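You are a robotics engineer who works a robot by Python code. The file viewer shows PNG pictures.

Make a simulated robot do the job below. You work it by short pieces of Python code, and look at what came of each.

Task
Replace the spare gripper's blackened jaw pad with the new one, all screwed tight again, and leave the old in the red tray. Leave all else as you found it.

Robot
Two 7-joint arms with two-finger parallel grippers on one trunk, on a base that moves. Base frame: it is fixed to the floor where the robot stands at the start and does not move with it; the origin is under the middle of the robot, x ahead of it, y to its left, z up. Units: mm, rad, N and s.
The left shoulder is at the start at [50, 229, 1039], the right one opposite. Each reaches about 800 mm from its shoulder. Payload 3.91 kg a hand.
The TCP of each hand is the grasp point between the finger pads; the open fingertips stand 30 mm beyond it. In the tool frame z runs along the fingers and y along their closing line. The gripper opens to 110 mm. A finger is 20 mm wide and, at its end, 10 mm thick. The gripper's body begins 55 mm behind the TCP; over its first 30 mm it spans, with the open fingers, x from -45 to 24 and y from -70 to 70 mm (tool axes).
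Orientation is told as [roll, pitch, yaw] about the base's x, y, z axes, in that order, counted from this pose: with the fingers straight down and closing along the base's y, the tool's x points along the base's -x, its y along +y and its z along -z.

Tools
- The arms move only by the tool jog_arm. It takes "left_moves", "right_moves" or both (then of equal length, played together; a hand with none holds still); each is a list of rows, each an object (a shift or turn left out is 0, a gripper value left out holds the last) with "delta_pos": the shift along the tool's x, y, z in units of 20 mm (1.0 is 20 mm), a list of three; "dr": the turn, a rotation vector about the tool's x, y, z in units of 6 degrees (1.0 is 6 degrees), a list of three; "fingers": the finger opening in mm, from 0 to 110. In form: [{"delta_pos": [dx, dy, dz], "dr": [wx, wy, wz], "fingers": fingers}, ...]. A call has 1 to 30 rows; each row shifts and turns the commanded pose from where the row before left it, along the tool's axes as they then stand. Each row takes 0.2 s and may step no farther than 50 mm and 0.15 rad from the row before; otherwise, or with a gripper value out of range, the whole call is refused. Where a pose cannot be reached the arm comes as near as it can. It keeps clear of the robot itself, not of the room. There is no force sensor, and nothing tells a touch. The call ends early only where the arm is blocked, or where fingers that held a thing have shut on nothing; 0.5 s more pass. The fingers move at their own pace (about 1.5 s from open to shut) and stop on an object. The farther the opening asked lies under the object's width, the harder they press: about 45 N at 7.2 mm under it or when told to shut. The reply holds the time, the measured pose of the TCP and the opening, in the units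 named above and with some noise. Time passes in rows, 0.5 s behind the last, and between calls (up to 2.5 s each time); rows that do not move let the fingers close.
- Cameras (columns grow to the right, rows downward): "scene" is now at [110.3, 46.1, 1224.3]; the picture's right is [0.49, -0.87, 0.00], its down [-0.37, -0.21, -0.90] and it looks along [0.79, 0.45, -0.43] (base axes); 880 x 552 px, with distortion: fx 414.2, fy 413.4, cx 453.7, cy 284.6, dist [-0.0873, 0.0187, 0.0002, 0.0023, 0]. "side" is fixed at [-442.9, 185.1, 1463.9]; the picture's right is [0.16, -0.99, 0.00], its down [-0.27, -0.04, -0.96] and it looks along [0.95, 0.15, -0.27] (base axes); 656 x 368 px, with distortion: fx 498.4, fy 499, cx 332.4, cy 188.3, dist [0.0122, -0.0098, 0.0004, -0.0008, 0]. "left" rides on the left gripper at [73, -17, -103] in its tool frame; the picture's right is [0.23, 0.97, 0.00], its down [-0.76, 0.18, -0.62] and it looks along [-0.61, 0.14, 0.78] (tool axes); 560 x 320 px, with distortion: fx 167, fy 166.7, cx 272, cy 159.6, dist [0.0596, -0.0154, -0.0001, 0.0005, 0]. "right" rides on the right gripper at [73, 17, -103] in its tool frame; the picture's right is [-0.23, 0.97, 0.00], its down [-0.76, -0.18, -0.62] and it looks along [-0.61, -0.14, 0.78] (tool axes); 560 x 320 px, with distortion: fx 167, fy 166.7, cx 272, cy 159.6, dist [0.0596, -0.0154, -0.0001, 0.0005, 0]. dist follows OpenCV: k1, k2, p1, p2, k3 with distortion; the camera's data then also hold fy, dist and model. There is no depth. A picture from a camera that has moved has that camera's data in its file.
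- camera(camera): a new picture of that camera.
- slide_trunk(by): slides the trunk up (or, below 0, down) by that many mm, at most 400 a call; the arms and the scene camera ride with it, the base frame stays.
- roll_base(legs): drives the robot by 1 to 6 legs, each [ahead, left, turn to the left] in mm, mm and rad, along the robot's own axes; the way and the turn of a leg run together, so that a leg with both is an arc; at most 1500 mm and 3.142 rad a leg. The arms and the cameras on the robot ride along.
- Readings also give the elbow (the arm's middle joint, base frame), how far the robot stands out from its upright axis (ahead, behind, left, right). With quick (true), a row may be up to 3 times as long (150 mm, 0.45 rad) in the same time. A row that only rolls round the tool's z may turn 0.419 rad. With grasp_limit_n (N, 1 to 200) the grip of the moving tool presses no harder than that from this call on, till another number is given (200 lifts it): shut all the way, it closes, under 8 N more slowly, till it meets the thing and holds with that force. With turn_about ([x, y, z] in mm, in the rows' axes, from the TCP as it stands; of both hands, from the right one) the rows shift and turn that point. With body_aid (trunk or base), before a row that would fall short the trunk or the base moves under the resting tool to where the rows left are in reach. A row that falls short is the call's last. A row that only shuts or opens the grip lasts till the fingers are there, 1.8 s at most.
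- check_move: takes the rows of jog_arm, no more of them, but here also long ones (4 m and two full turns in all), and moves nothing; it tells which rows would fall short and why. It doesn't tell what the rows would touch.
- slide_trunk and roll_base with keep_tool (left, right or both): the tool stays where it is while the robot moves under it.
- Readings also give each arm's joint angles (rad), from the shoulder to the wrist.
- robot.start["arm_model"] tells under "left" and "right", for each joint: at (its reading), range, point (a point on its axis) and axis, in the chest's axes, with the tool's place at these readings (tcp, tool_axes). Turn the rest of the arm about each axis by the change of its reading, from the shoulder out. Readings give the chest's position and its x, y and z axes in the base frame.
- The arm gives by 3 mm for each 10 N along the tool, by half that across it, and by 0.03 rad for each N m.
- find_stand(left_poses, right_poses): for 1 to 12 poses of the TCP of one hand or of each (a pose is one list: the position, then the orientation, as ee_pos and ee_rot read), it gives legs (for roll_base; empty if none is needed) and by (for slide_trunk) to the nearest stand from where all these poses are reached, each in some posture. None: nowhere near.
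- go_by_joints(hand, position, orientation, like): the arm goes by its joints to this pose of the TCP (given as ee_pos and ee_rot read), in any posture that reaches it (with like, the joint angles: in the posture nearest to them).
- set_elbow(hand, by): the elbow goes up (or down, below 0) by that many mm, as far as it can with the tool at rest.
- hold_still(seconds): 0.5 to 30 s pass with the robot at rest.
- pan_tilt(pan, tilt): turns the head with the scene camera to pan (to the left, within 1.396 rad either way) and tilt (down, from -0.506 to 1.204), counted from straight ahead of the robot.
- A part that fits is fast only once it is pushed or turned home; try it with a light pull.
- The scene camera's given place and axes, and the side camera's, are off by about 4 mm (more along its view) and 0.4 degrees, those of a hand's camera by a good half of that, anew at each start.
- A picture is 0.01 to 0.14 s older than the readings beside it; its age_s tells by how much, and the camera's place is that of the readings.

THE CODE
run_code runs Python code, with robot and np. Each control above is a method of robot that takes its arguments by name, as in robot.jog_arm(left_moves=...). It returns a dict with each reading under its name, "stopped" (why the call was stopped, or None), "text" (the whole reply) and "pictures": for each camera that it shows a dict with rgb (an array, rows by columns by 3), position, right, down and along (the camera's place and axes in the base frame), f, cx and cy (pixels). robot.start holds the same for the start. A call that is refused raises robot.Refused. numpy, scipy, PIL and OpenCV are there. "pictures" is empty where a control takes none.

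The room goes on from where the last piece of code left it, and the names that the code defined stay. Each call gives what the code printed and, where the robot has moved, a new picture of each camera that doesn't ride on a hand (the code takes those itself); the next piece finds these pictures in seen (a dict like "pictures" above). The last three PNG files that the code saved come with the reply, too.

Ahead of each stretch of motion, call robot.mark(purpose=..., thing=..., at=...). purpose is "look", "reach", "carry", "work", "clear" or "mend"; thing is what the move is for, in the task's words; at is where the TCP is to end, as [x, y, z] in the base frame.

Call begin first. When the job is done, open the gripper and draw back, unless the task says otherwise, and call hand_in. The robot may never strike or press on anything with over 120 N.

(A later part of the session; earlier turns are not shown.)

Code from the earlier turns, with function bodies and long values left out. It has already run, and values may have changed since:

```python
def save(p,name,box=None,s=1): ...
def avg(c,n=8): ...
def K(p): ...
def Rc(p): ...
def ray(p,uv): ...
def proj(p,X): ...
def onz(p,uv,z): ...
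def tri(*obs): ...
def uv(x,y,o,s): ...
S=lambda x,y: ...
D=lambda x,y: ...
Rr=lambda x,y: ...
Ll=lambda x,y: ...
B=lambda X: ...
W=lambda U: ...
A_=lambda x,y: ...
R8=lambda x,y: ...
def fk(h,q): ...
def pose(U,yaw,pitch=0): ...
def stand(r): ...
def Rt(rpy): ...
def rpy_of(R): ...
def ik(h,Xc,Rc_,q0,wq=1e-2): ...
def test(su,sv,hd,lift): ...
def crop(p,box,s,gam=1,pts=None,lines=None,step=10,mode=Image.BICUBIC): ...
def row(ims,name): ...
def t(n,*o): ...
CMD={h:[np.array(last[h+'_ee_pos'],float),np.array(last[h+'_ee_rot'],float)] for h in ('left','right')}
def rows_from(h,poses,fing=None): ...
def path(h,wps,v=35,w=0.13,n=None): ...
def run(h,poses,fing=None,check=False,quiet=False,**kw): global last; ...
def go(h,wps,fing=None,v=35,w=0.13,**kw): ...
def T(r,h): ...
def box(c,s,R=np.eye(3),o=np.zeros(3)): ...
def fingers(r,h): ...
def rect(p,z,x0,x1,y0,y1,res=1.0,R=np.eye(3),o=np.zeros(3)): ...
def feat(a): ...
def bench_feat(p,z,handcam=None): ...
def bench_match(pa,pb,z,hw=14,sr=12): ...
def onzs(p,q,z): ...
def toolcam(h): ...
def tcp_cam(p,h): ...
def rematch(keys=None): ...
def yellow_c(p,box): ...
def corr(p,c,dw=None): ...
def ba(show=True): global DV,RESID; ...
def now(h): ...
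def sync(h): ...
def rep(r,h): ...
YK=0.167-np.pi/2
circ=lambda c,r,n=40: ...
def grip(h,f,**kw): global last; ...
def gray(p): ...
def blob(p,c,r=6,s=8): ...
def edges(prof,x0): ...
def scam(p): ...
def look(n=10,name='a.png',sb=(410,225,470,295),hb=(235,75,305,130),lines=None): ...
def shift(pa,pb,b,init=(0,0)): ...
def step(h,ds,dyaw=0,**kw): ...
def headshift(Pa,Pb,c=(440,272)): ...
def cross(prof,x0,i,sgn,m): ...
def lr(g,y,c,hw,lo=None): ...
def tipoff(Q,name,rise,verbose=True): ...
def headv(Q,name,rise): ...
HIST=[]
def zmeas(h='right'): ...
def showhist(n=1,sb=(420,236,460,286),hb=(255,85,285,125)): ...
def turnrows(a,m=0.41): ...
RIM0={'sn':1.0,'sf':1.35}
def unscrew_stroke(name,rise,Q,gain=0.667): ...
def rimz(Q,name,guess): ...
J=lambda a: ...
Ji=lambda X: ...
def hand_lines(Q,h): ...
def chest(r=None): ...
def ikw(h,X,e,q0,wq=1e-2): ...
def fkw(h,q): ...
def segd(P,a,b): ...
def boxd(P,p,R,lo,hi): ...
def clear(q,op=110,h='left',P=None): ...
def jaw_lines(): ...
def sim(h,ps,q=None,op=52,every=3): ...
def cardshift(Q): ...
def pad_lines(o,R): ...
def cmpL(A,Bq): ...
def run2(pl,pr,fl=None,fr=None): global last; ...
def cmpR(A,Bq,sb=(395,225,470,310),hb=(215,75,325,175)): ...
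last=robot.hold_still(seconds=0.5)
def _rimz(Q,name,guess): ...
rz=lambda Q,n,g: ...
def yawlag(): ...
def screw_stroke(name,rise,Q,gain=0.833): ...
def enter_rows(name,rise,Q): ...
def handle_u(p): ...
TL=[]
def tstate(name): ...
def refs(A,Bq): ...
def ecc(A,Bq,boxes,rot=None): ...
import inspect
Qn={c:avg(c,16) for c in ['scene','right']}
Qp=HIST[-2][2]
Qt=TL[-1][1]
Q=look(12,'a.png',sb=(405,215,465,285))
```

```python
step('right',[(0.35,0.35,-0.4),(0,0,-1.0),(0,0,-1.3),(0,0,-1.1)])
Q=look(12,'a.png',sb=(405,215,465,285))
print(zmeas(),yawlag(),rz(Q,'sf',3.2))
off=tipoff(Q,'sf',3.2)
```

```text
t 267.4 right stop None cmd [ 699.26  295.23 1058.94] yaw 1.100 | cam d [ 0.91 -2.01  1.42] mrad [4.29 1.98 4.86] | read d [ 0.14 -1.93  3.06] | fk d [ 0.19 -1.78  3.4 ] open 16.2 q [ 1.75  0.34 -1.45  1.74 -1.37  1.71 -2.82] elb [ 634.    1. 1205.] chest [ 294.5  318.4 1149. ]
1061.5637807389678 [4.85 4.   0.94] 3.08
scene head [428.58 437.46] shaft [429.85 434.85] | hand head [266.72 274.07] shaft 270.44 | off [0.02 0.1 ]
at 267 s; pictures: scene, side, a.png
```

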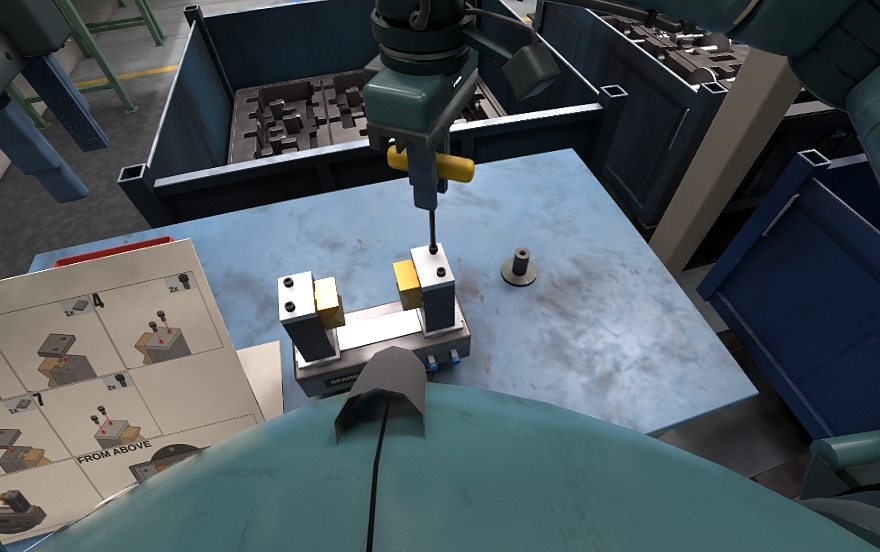

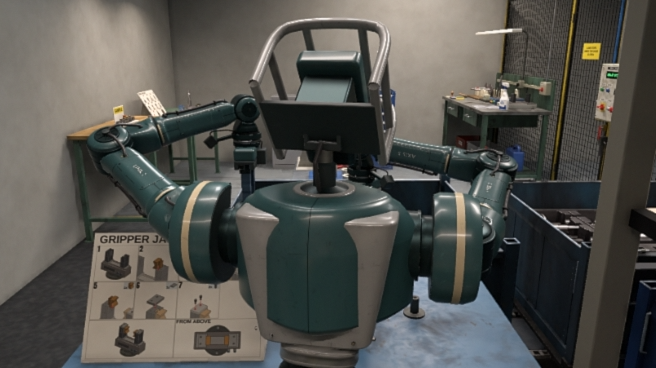

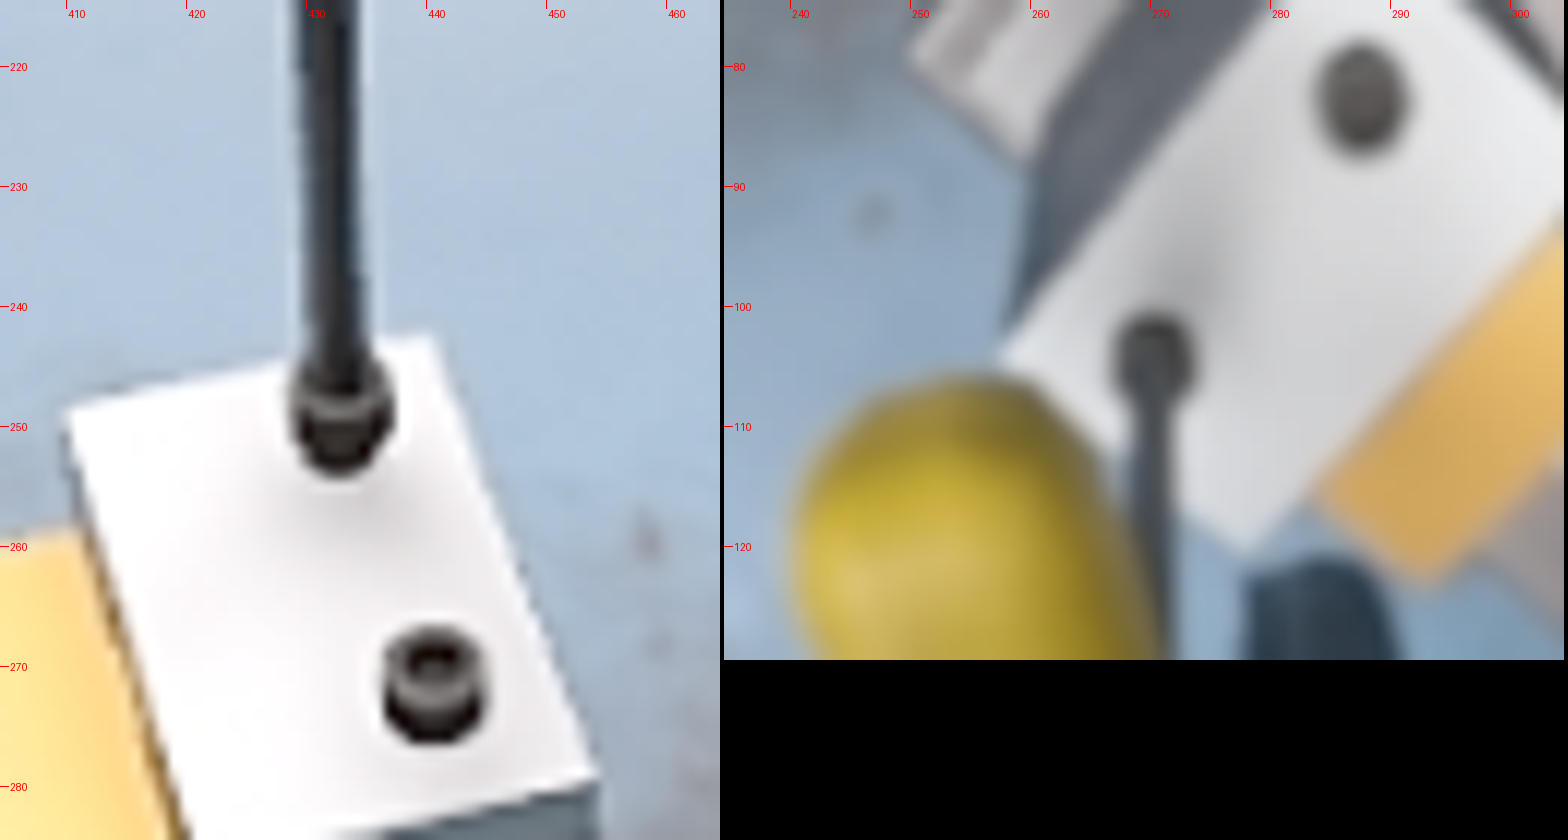

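```python
def stroke_in(name,rise,pre,gain=0.833,ang=5.236):
    step('right',pre+turnrows(-ang),quiet=True)
    zi=zmeas();Qa={c:avg(c,8) for c in ['scene','right']};op=last['right_opening'];yl=yawlag()
    step('right',[(0,0,5),(0,0,5.3-gain)]+turnrows(ang),quiet=True)
    Qb={c:avg(c,10) for c in ['scene','right']};HIST.append((name,Qa,Qb))
    m=[rz(q,name,rise-gain) for q in(Qa,Qb)]
    print('t',last['time_s'],'cmd',CMD['right'][0],'z in',round(zi,2),'z out-cmd',round(zmeas()-CMD['right'][0][2],2),'open',op,'yawlag',yl,'rise',m,'chest',last['chest position'])
    return Qb,np.mean(m),zi
rise=3.2
dz=1052.2+rise-CMD['right'][0][2]
Q,m,zi=stroke_in('sf',rise,[(0,0,dz/2),(0,0,dz/2)])
showhist(1,sb=(405,215,465,285))
off=tipoff(Q,'sf',m)
```

```text
t 275.1 cmd [ 699.26  295.23 1064.87] z in 1059.5 z out-cmd 3.42 open 16.1 yawlag [4.74 4.81 3.99] rise [2.18, 2.4] chest [294.6, 318.3, 1149.2]
scene head [428.45 437.15] shaft [430.73 435.68] | hand head [267.91 274.79] shaft 270.52 | off [ 0.44 -1.12]
at 275 s; pictures: scene, side, a.png, b.png
```

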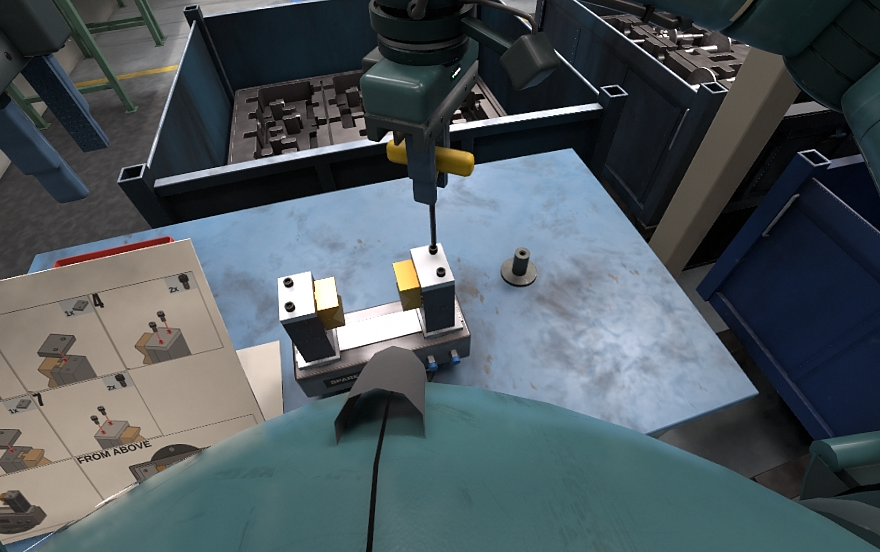

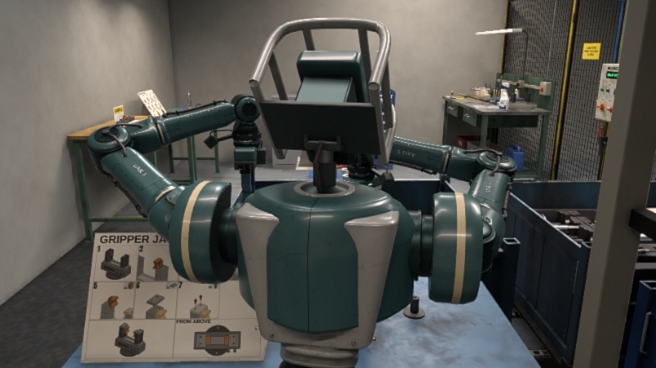

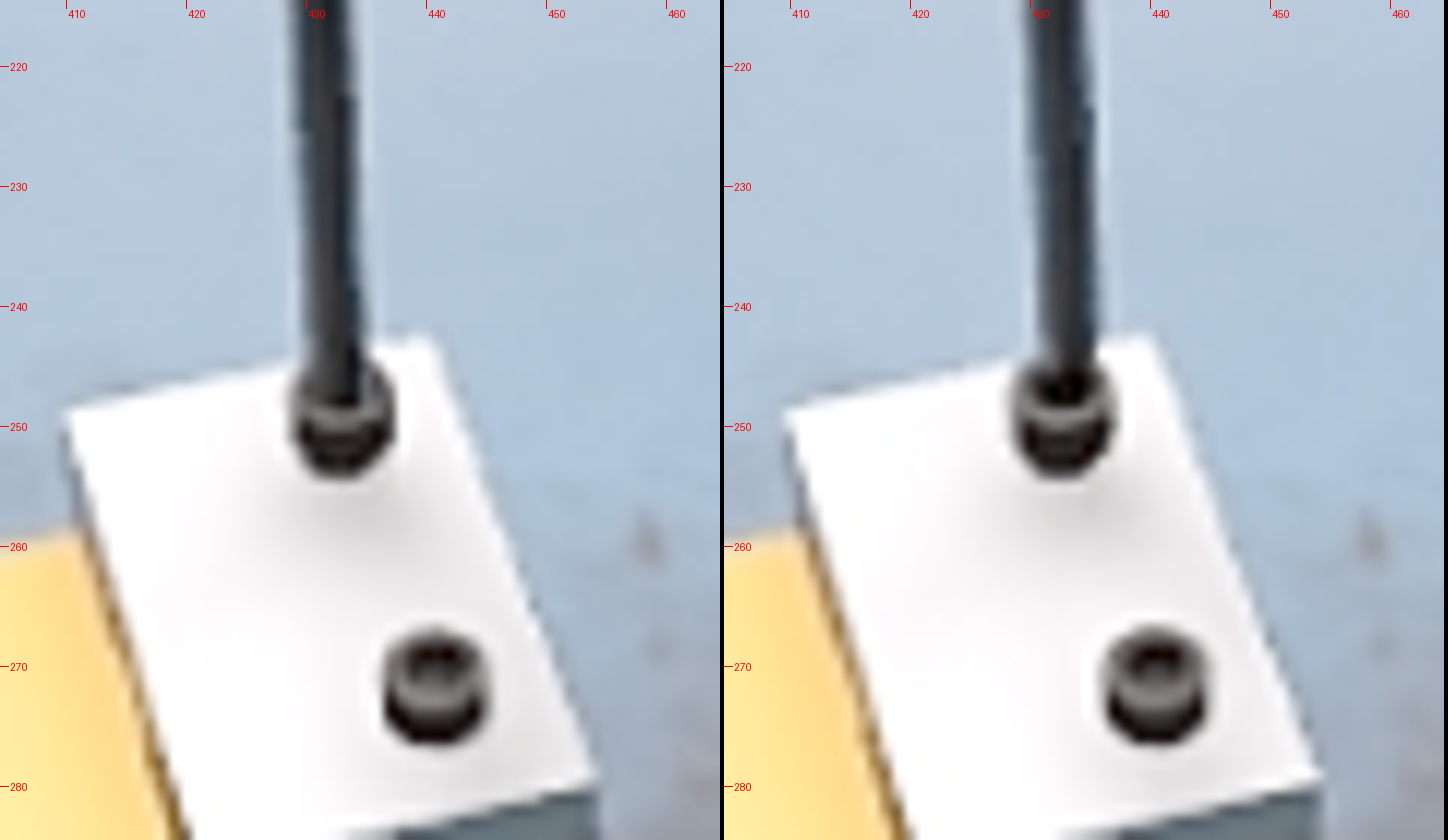

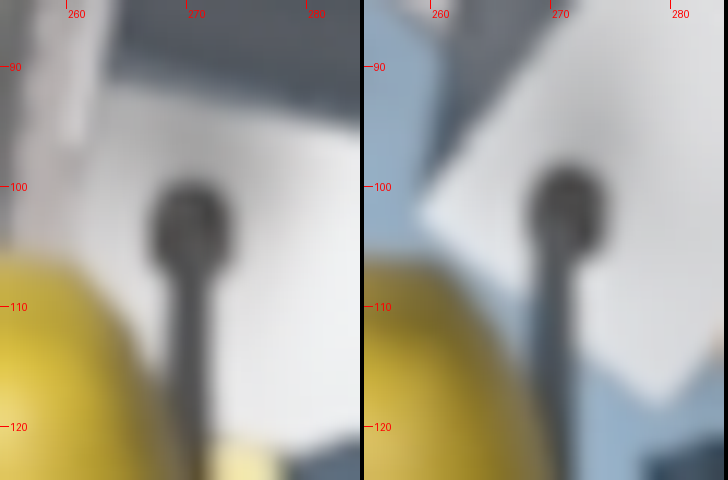

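```python
def enter(name,rise,Q,k=0.35):
    off=tipoff(Q,name,rise); assert np.linalg.norm(off)<2.2, off
    dz=1053.0+rise-CMD['right'][0][2]
    step('right',[(-off[0]*k,-off[1]*k,dz*0.1),(0,0,dz*0.15),(0,0,dz*0.2),(0,0,dz*0.3),(0,0,dz*0.25)],quiet=True)
    z=zmeas();print('entered z-rise',round(z-rise,2),'(socket 1058, rim 1061.7)')
    return z-rise<1059.5
rise=2.35
for i in range(2):
    if not enter('sf',rise,Q): print('not in'); break
    Q,m,zi=stroke_in('sf',rise,[(0,0,-0.8)])
    rise-=0.833
    if abs(m-rise)>0.4: print('unexpected',m,rise); break
print(rise)
showhist(2,sb=(415,230,450,265))
off=tipoff(Q,'sf',rise)
```

```text
scene head [428.45 437.15] shaft [430.73 435.68] | hand head [267.91 274.79] shaft 270.52 | off [ 0.44 -1.12]
entered z-rise 1057.53 (socket 1058, rim 1061.7)
t 284.2 cmd [ 699.11  295.62 1064.02] z in 1059.03 z out-cmd 2.48 open 16.1 yawlag [5.43 4.81 5.03] rise [0.92, 1.47] chest [295.7, 318.2, 1148.0]
scene head [428.54 437.2 ] shaft [430.99 436.16] | hand head [267.98 274.68] shaft 270.52 | off [ 0.15 -1.42]
entered z-rise 1057.42 (socket 1058, rim 1061.7)
t 293.1 cmd [ 699.06  296.12 1063.18] z in 1057.92 z out-cmd 2.51 open 16.1 yawlag [3.74 1.81 3.77] rise [0.3, 0.14] chest [294.6, 317.5, 1149.3]
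unexpected 0.22 0.6840000000000002
0.6840000000000002
scene head [428.62 437.4 ] shaft [430.6  435.43] | hand head [266.59 273.62] shaft 270.51 | off [-1.15 -0.54]
at 293 s; pictures: scene, side, a.png, b.png
```

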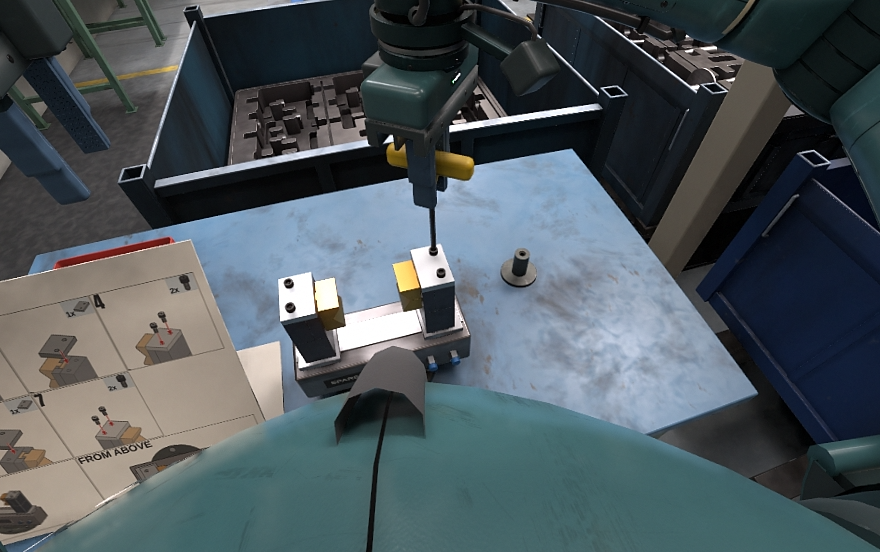

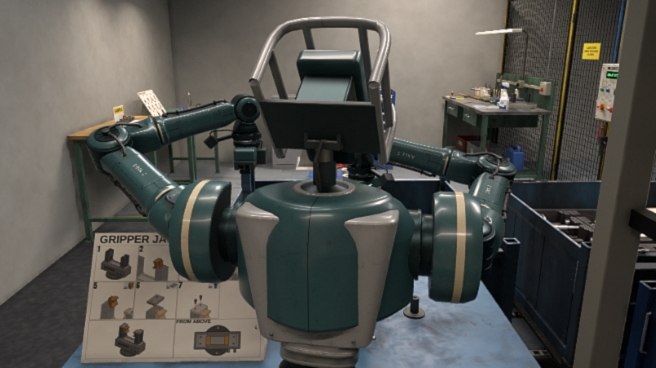

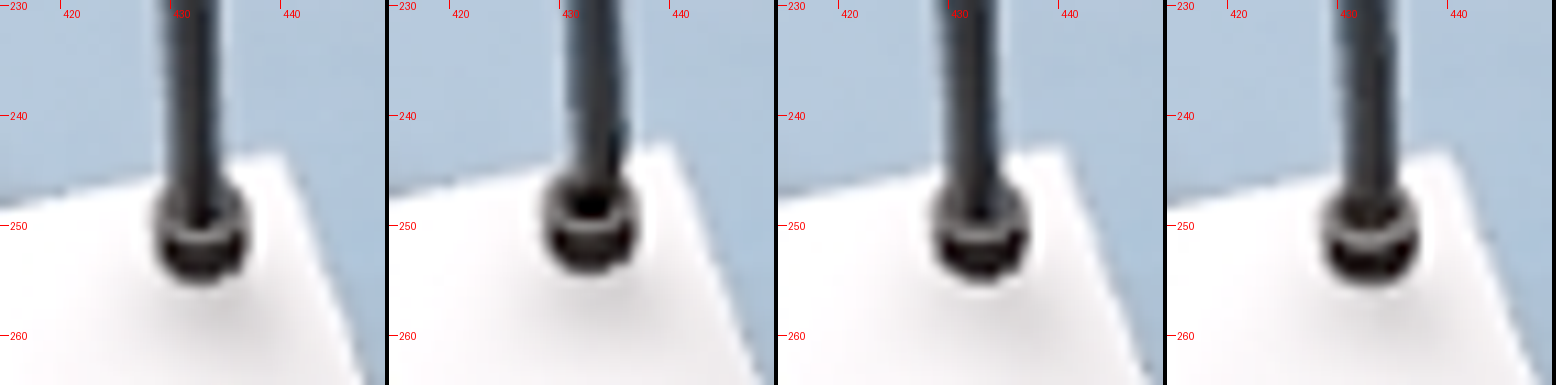

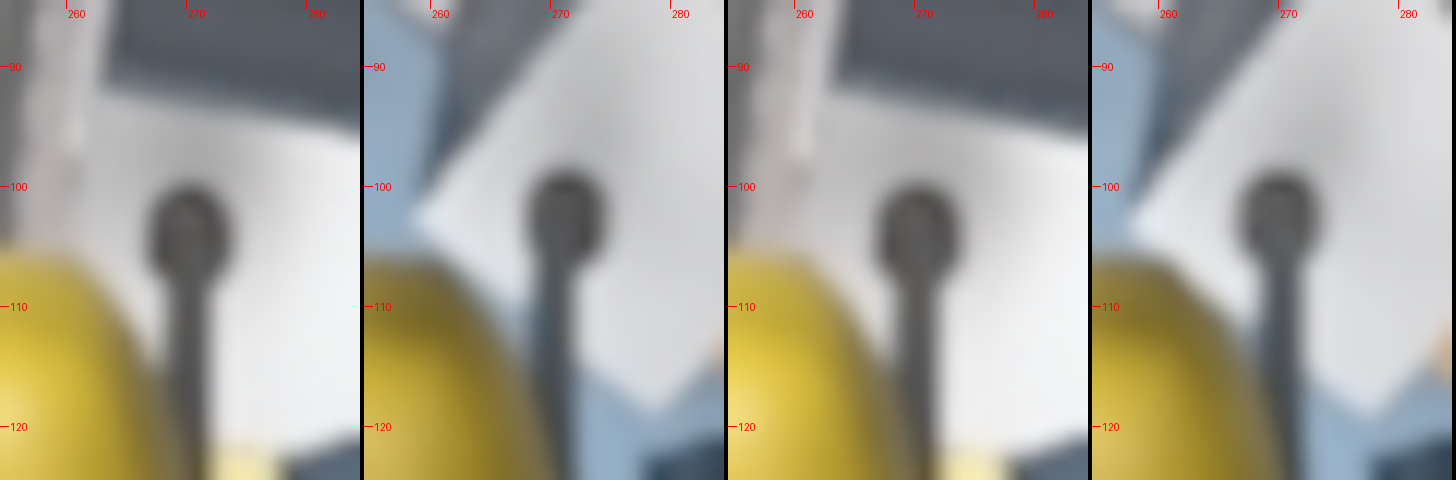

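```python
rise=0.5
ok=enter('sf',rise,Q,k=0.4)
if ok:
    step('right',[(0,0,-0.8)]+turnrows(-3.2),quiet=True); s=tstate('sf')
    while s['lag']<9 and s['op']<17.0 and s['yaw']>-4.2 and s['stop'] is None:
        step('right',turnrows(-0.65),quiet=True); s=tstate('sf')
Q=look(8,'a.png',sb=(405,215,465,285))
```

```text
scene head [428.62 437.4 ] shaft [430.6  435.43] | hand head [266.59 273.62] shaft 270.51 | off [-1.15 -0.54]
entered z-rise 1057.3 (socket 1058, rim 1061.7)
{'yaw': np.float64(-2.1), 'op': 16.1, 'lag': np.float64(3.3), 'hu': 241.87, 'z': np.float64(1057.5), 'rise': -0.19, 'stop': None}
{'yaw': np.float64(-2.75), 'op': 16.1, 'lag': np.float64(1.4), 'hu': 237.53, 'z': np.float64(1056.8), 'rise': -0.12, 'stop': None}
{'yaw': np.float64(-3.4), 'op': 16.1, 'lag': np.float64(6.1), 'hu': 241.41, 'z': np.float64(1056.6), 'rise': -0.17, 'stop': None}
{'yaw': np.float64(-4.05), 'op': 16.3, 'lag': np.float64(19.0), 'hu': 240.81, 'z': np.float64(1057.2), 'rise': -0.34, 'stop': None}
at 300 s; pictures: scene, side, a.png
```

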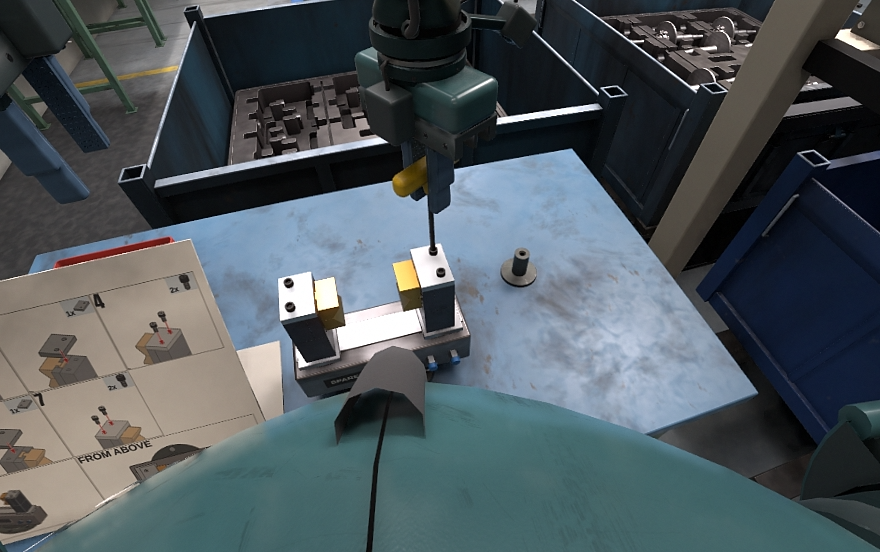

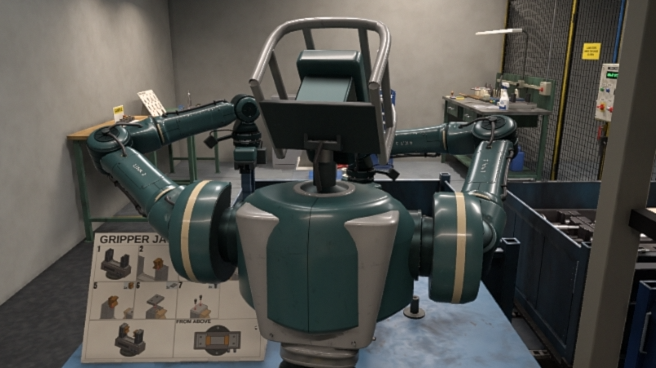

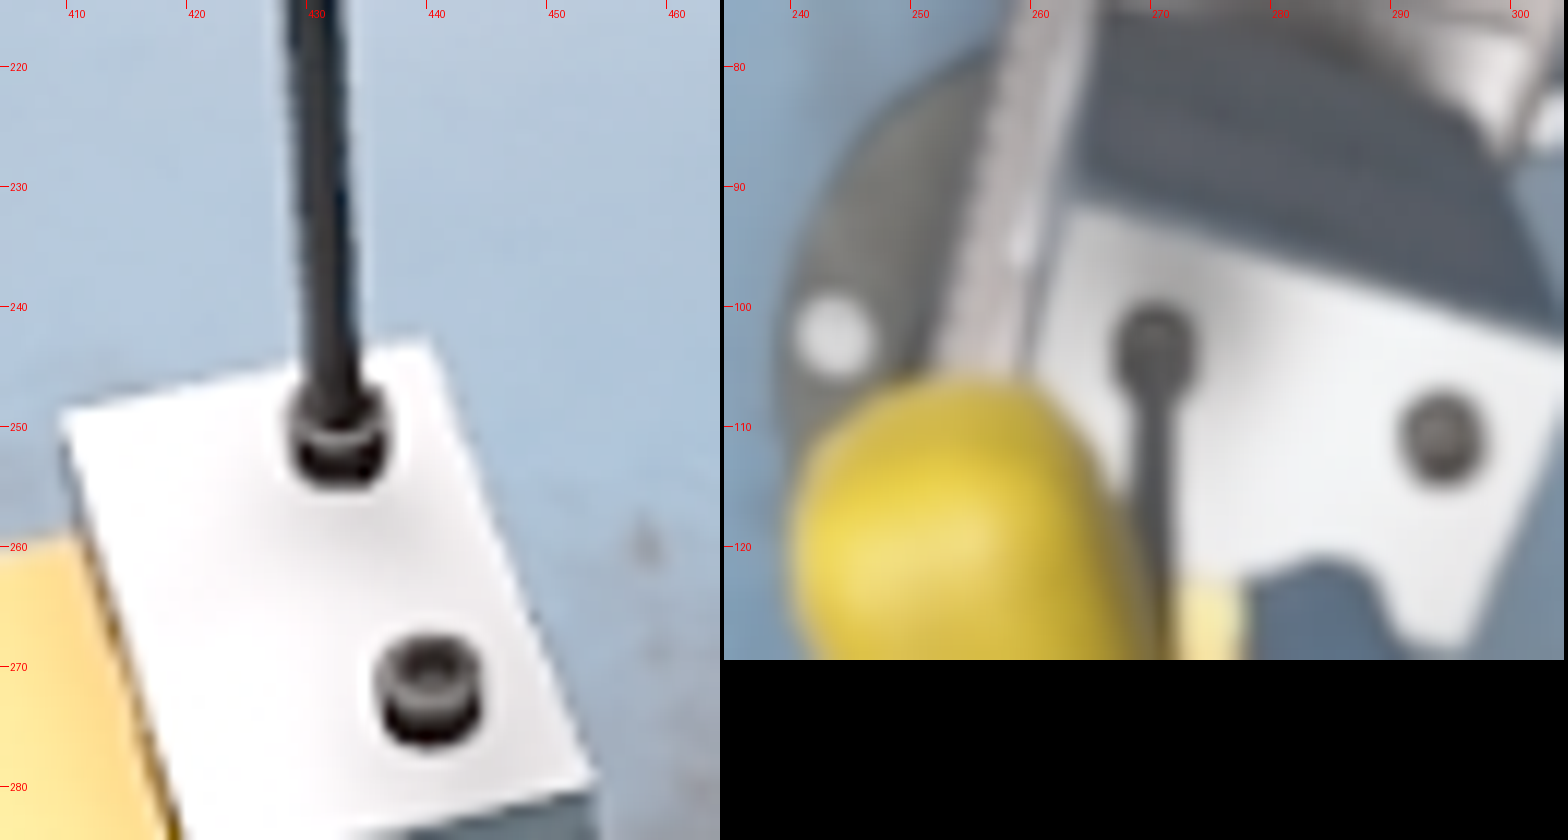

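```python
step('right',[(0,0,0,-0.1),(0,0,0,-0.13),(0,0,0,-0.1),(0,0,0,-0.05)],quiet=True); s=tstate('sf')
if s['op']<17.2 and s['lag']<34 and s['stop'] is None:
    step('right',[(0,0,0,-0.09),(0,0,0,-0.08)],quiet=True); s=tstate('sf')
Q=look(8,'a.png',sb=(405,215,465,285))
print(yawlag(), last['right_joints'] if 'right_joints' in last else [k for k in last])
```

```text
{'yaw': np.float64(-4.43), 'op': 16.8, 'lag': np.float64(28.6), 'hu': 239.65, 'z': np.float64(1057.2), 'rise': -0.35, 'stop': None}
{'yaw': np.float64(-4.6), 'op': 16.5, 'lag': np.float64(28.9), 'hu': 239.31, 'z': np.float64(1057.1), 'rise': -0.42, 'stop': None}
[30.4  28.81 27.34] ['stopped', 'text', 'time_s', 'left_ee_pos', 'left_ee_rot', 'left_opening', 'left_joint angles', 'left_elbow', 'right_ee_pos', 'right_ee_rot', 'right_opening', 'right_joint angles', 'right_elbow', "right joints allow a turn about the tool's z of", 'trunk travel left (down, up)', 'robot x, y, heading', 'stands out', 'chest position', 'chest axes', 'head pan, tilt', 'pictures']
at 302 s; pictures: scene, side, a.png
```

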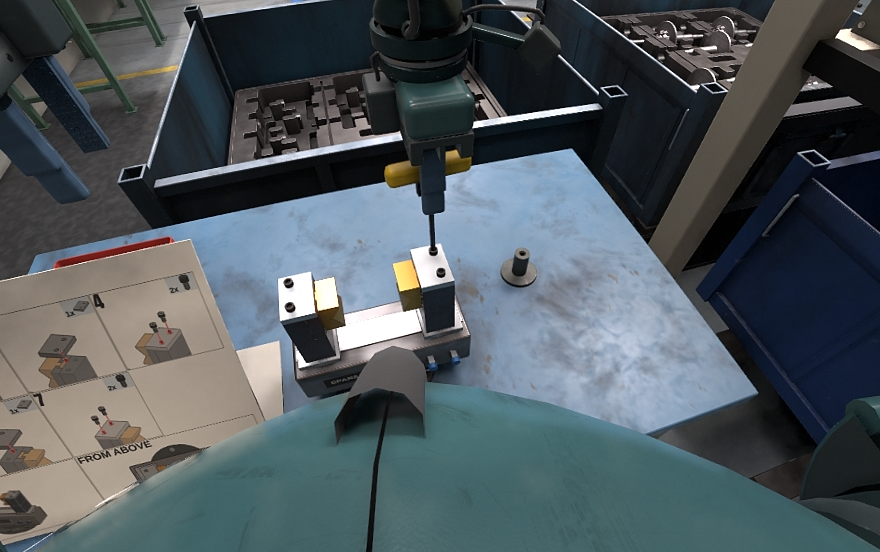

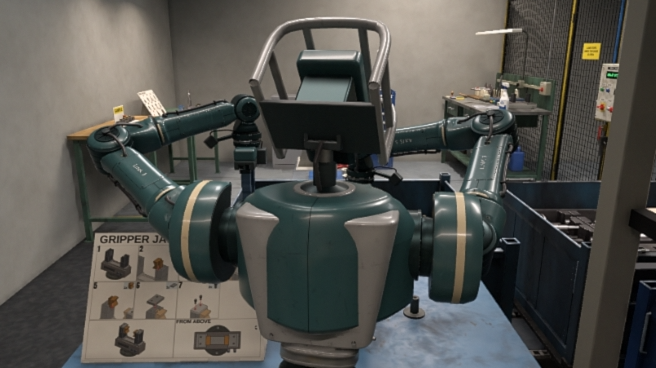

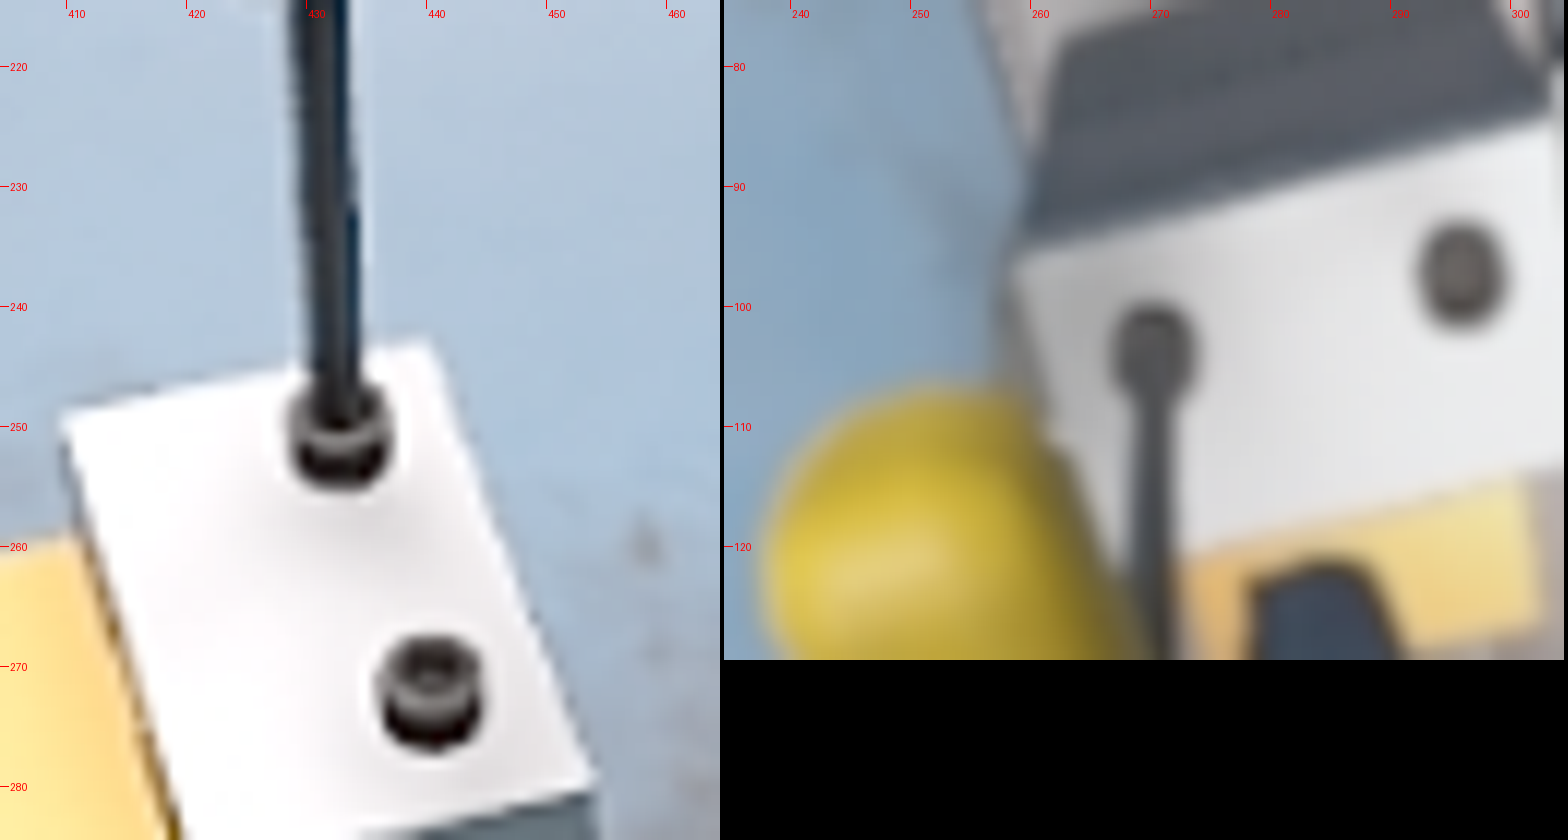

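```python
KEYR=np.array([811.2,151.6,866.0])
robot.mark(purpose='carry',thing='hex key back to its holder',at=KEYR.tolist())
step('right',[(0,0,0.3,0.05),(0,0,1.2,0.045),(0,0,3.5,0.015),(0,0,5.5),(0,0,6.5)])
Q=look(8,'a.png',sb=(405,215,465,285))
print(zmeas(),yawlag(),YK)
wps=[([745,240,1076],[0,0,-3.2]),(KEYR+[-8,10,135],[0,0,YK-0.25]),(KEYR+[0,0,78],[0,0,YK]),(KEYR+[0,0,52],None)]
P=path('right',wps,35,0.13);print(len(P))
print(go('right',wps,check=True))
```

```text
t 303.3 right stop None cmd [ 699.52  296.34 1069.7 ] yaw -4.490 | cam d [ 1.33 -2.94  2.33] mrad [ 0.45 -1.82 -1.11] | read d [ 0.98 -2.04  3.1 ] | fk d [ 0.66 -3.1   2.33] open 16.3 q [ 2.11  0.3  -1.84  1.73 -1.07  1.41  2.65] elb [ 602.    9. 1300.] chest [ 294.8  317.4 1148.7]
1072.288786529447 [-1.11 -0.19 -1.07] -1.4037963267948965
31
31 every row is in reach
None
at 303 s; pictures: scene, side, a.png
```

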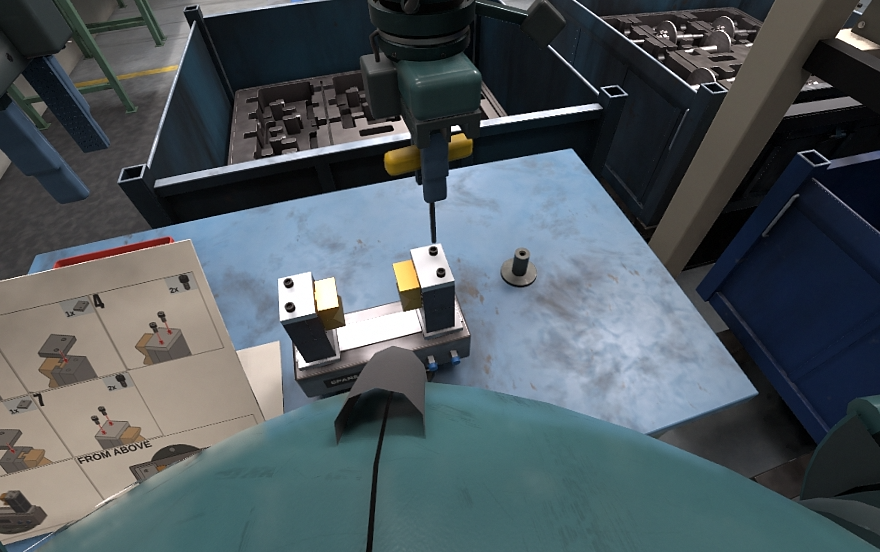

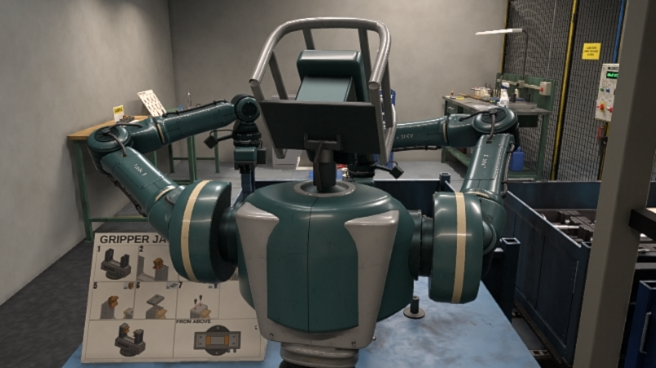

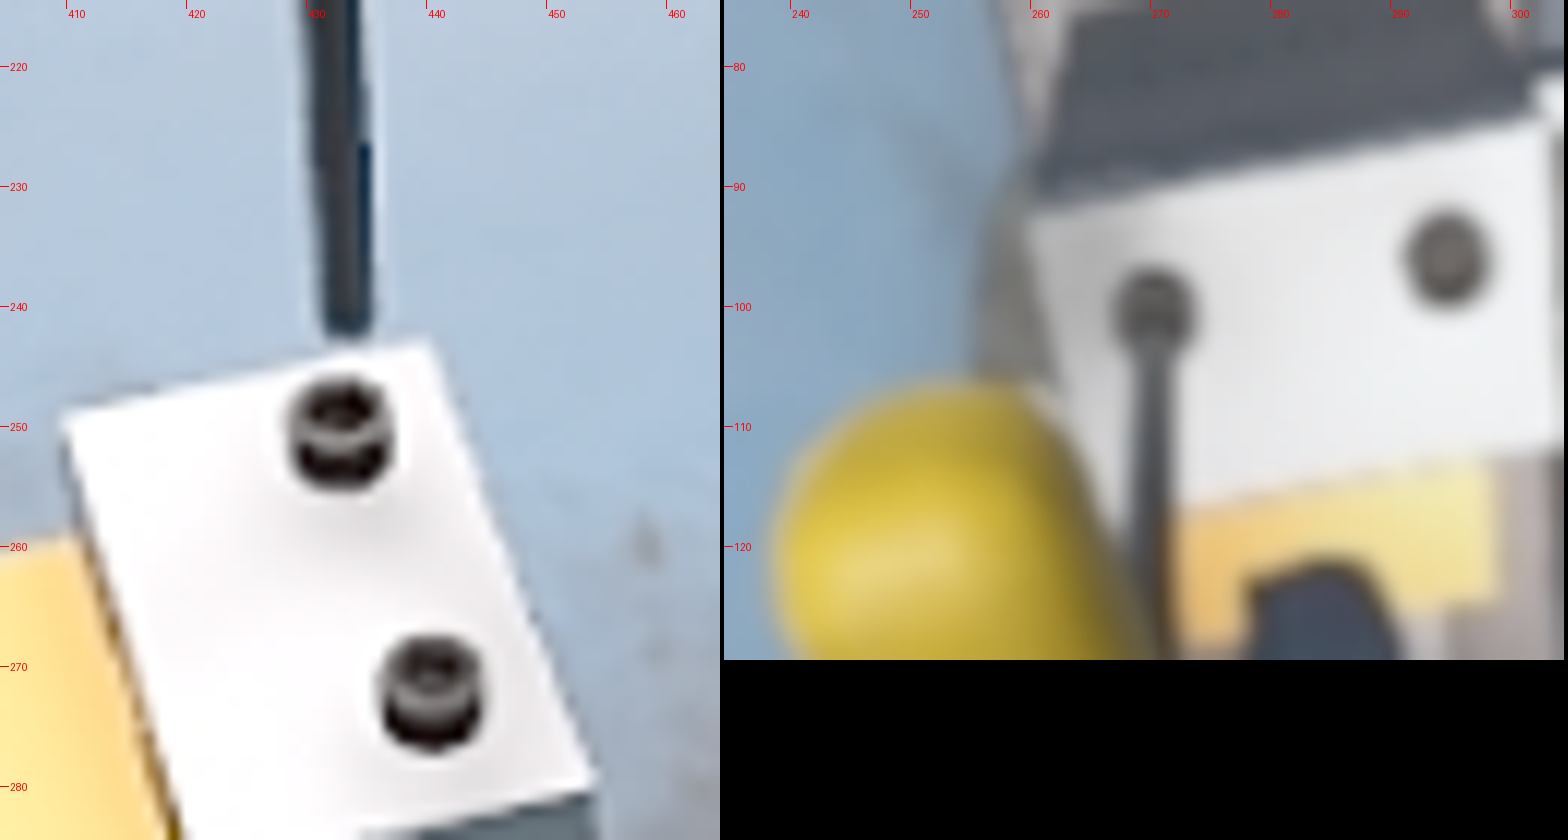

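```python
print(rz(Q,'sn',-0.2),rz(Q,'sf',-0.2))
for w in (0.133,0.136,0.139):
    if len(path('right',wps,37,w))<=30: break
print(w,len(path('right',wps,37,w)))
go('right',wps,v=37,w=w)
Q=look(10,'a.png',sb=(495,215,555,290))
```

```text
-0.24 -0.32
0.133 30
t 309.6 right stop None cmd [811.2 151.6 918. ] yaw -1.404 | cam d [ 1.91 -2.06  4.46] mrad [-2.13 -0.73  7.49] | read d [ 1.1 -3.6  3.7] | fk d [ 1.38 -2.45  4.05] open 16.3 q [ 1.61  0.58 -1.75  1.49 -1.52  1.42 -0.85] elb [ 612.  -69. 1161.] chest [ 294.9  317.4 1148.7]
at 310 s; pictures: scene, side, a.png
```

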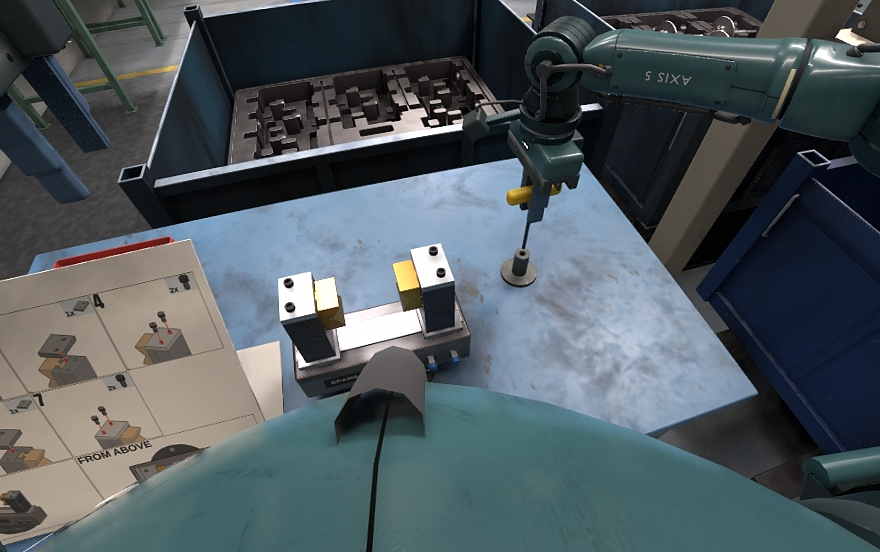

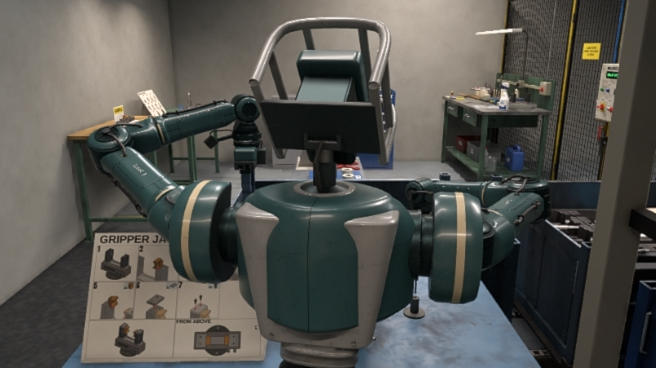

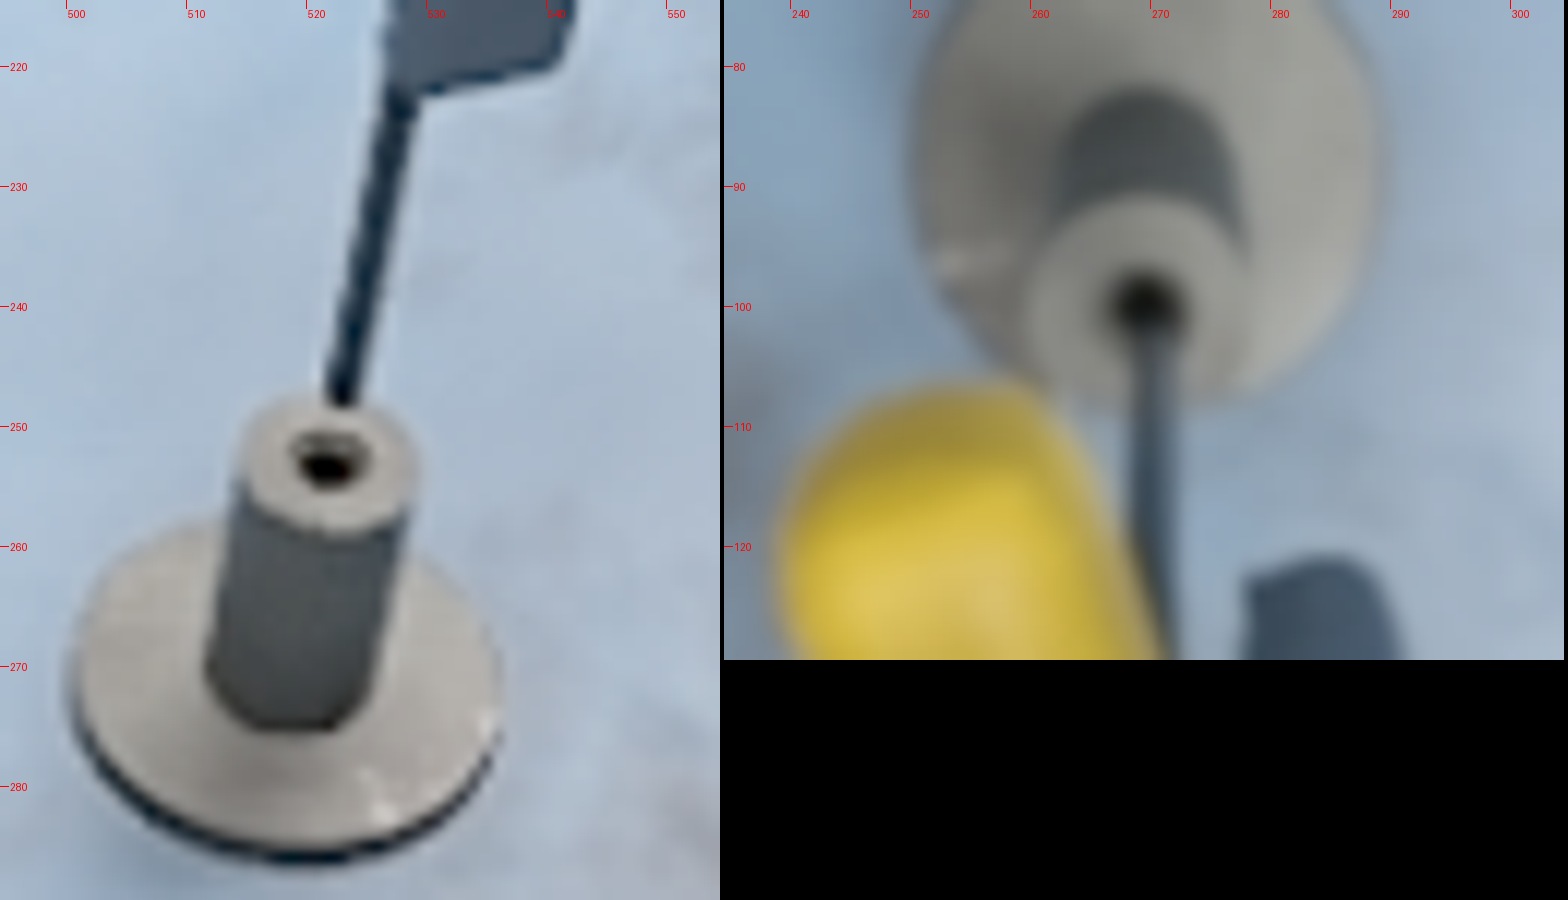

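```python
print(Q['right']['right'])
step('right',[(-0.6,0.25,-1.5),(0,0,-2.5),(0,0,-3.5),(0,0,-5),(0,0,-5),(0,0,-2.5)])
Q=look(8,'a.png',sb=(495,215,555,290)); print(zmeas()-CMD['right'][0][2])
```

```text
[ 1.   -0.06  0.  ]
t 311.2 right stop None cmd [810.6  151.85 898.  ] yaw -1.404 | cam d [1.19 0.43 3.24] mrad [-1.81  0.13  4.46] | read d [ 1.   -1.75  3.6 ] | fk d [ 0.83 -1.65  2.84] open 16.3 q [ 1.58  0.58 -1.76  1.49 -1.55  1.38 -0.85] elb [ 610.  -68. 1147.] chest [ 294.8  317.4 1148.6]
3.2248029086050565
at 311 s; pictures: scene, side, a.png
```

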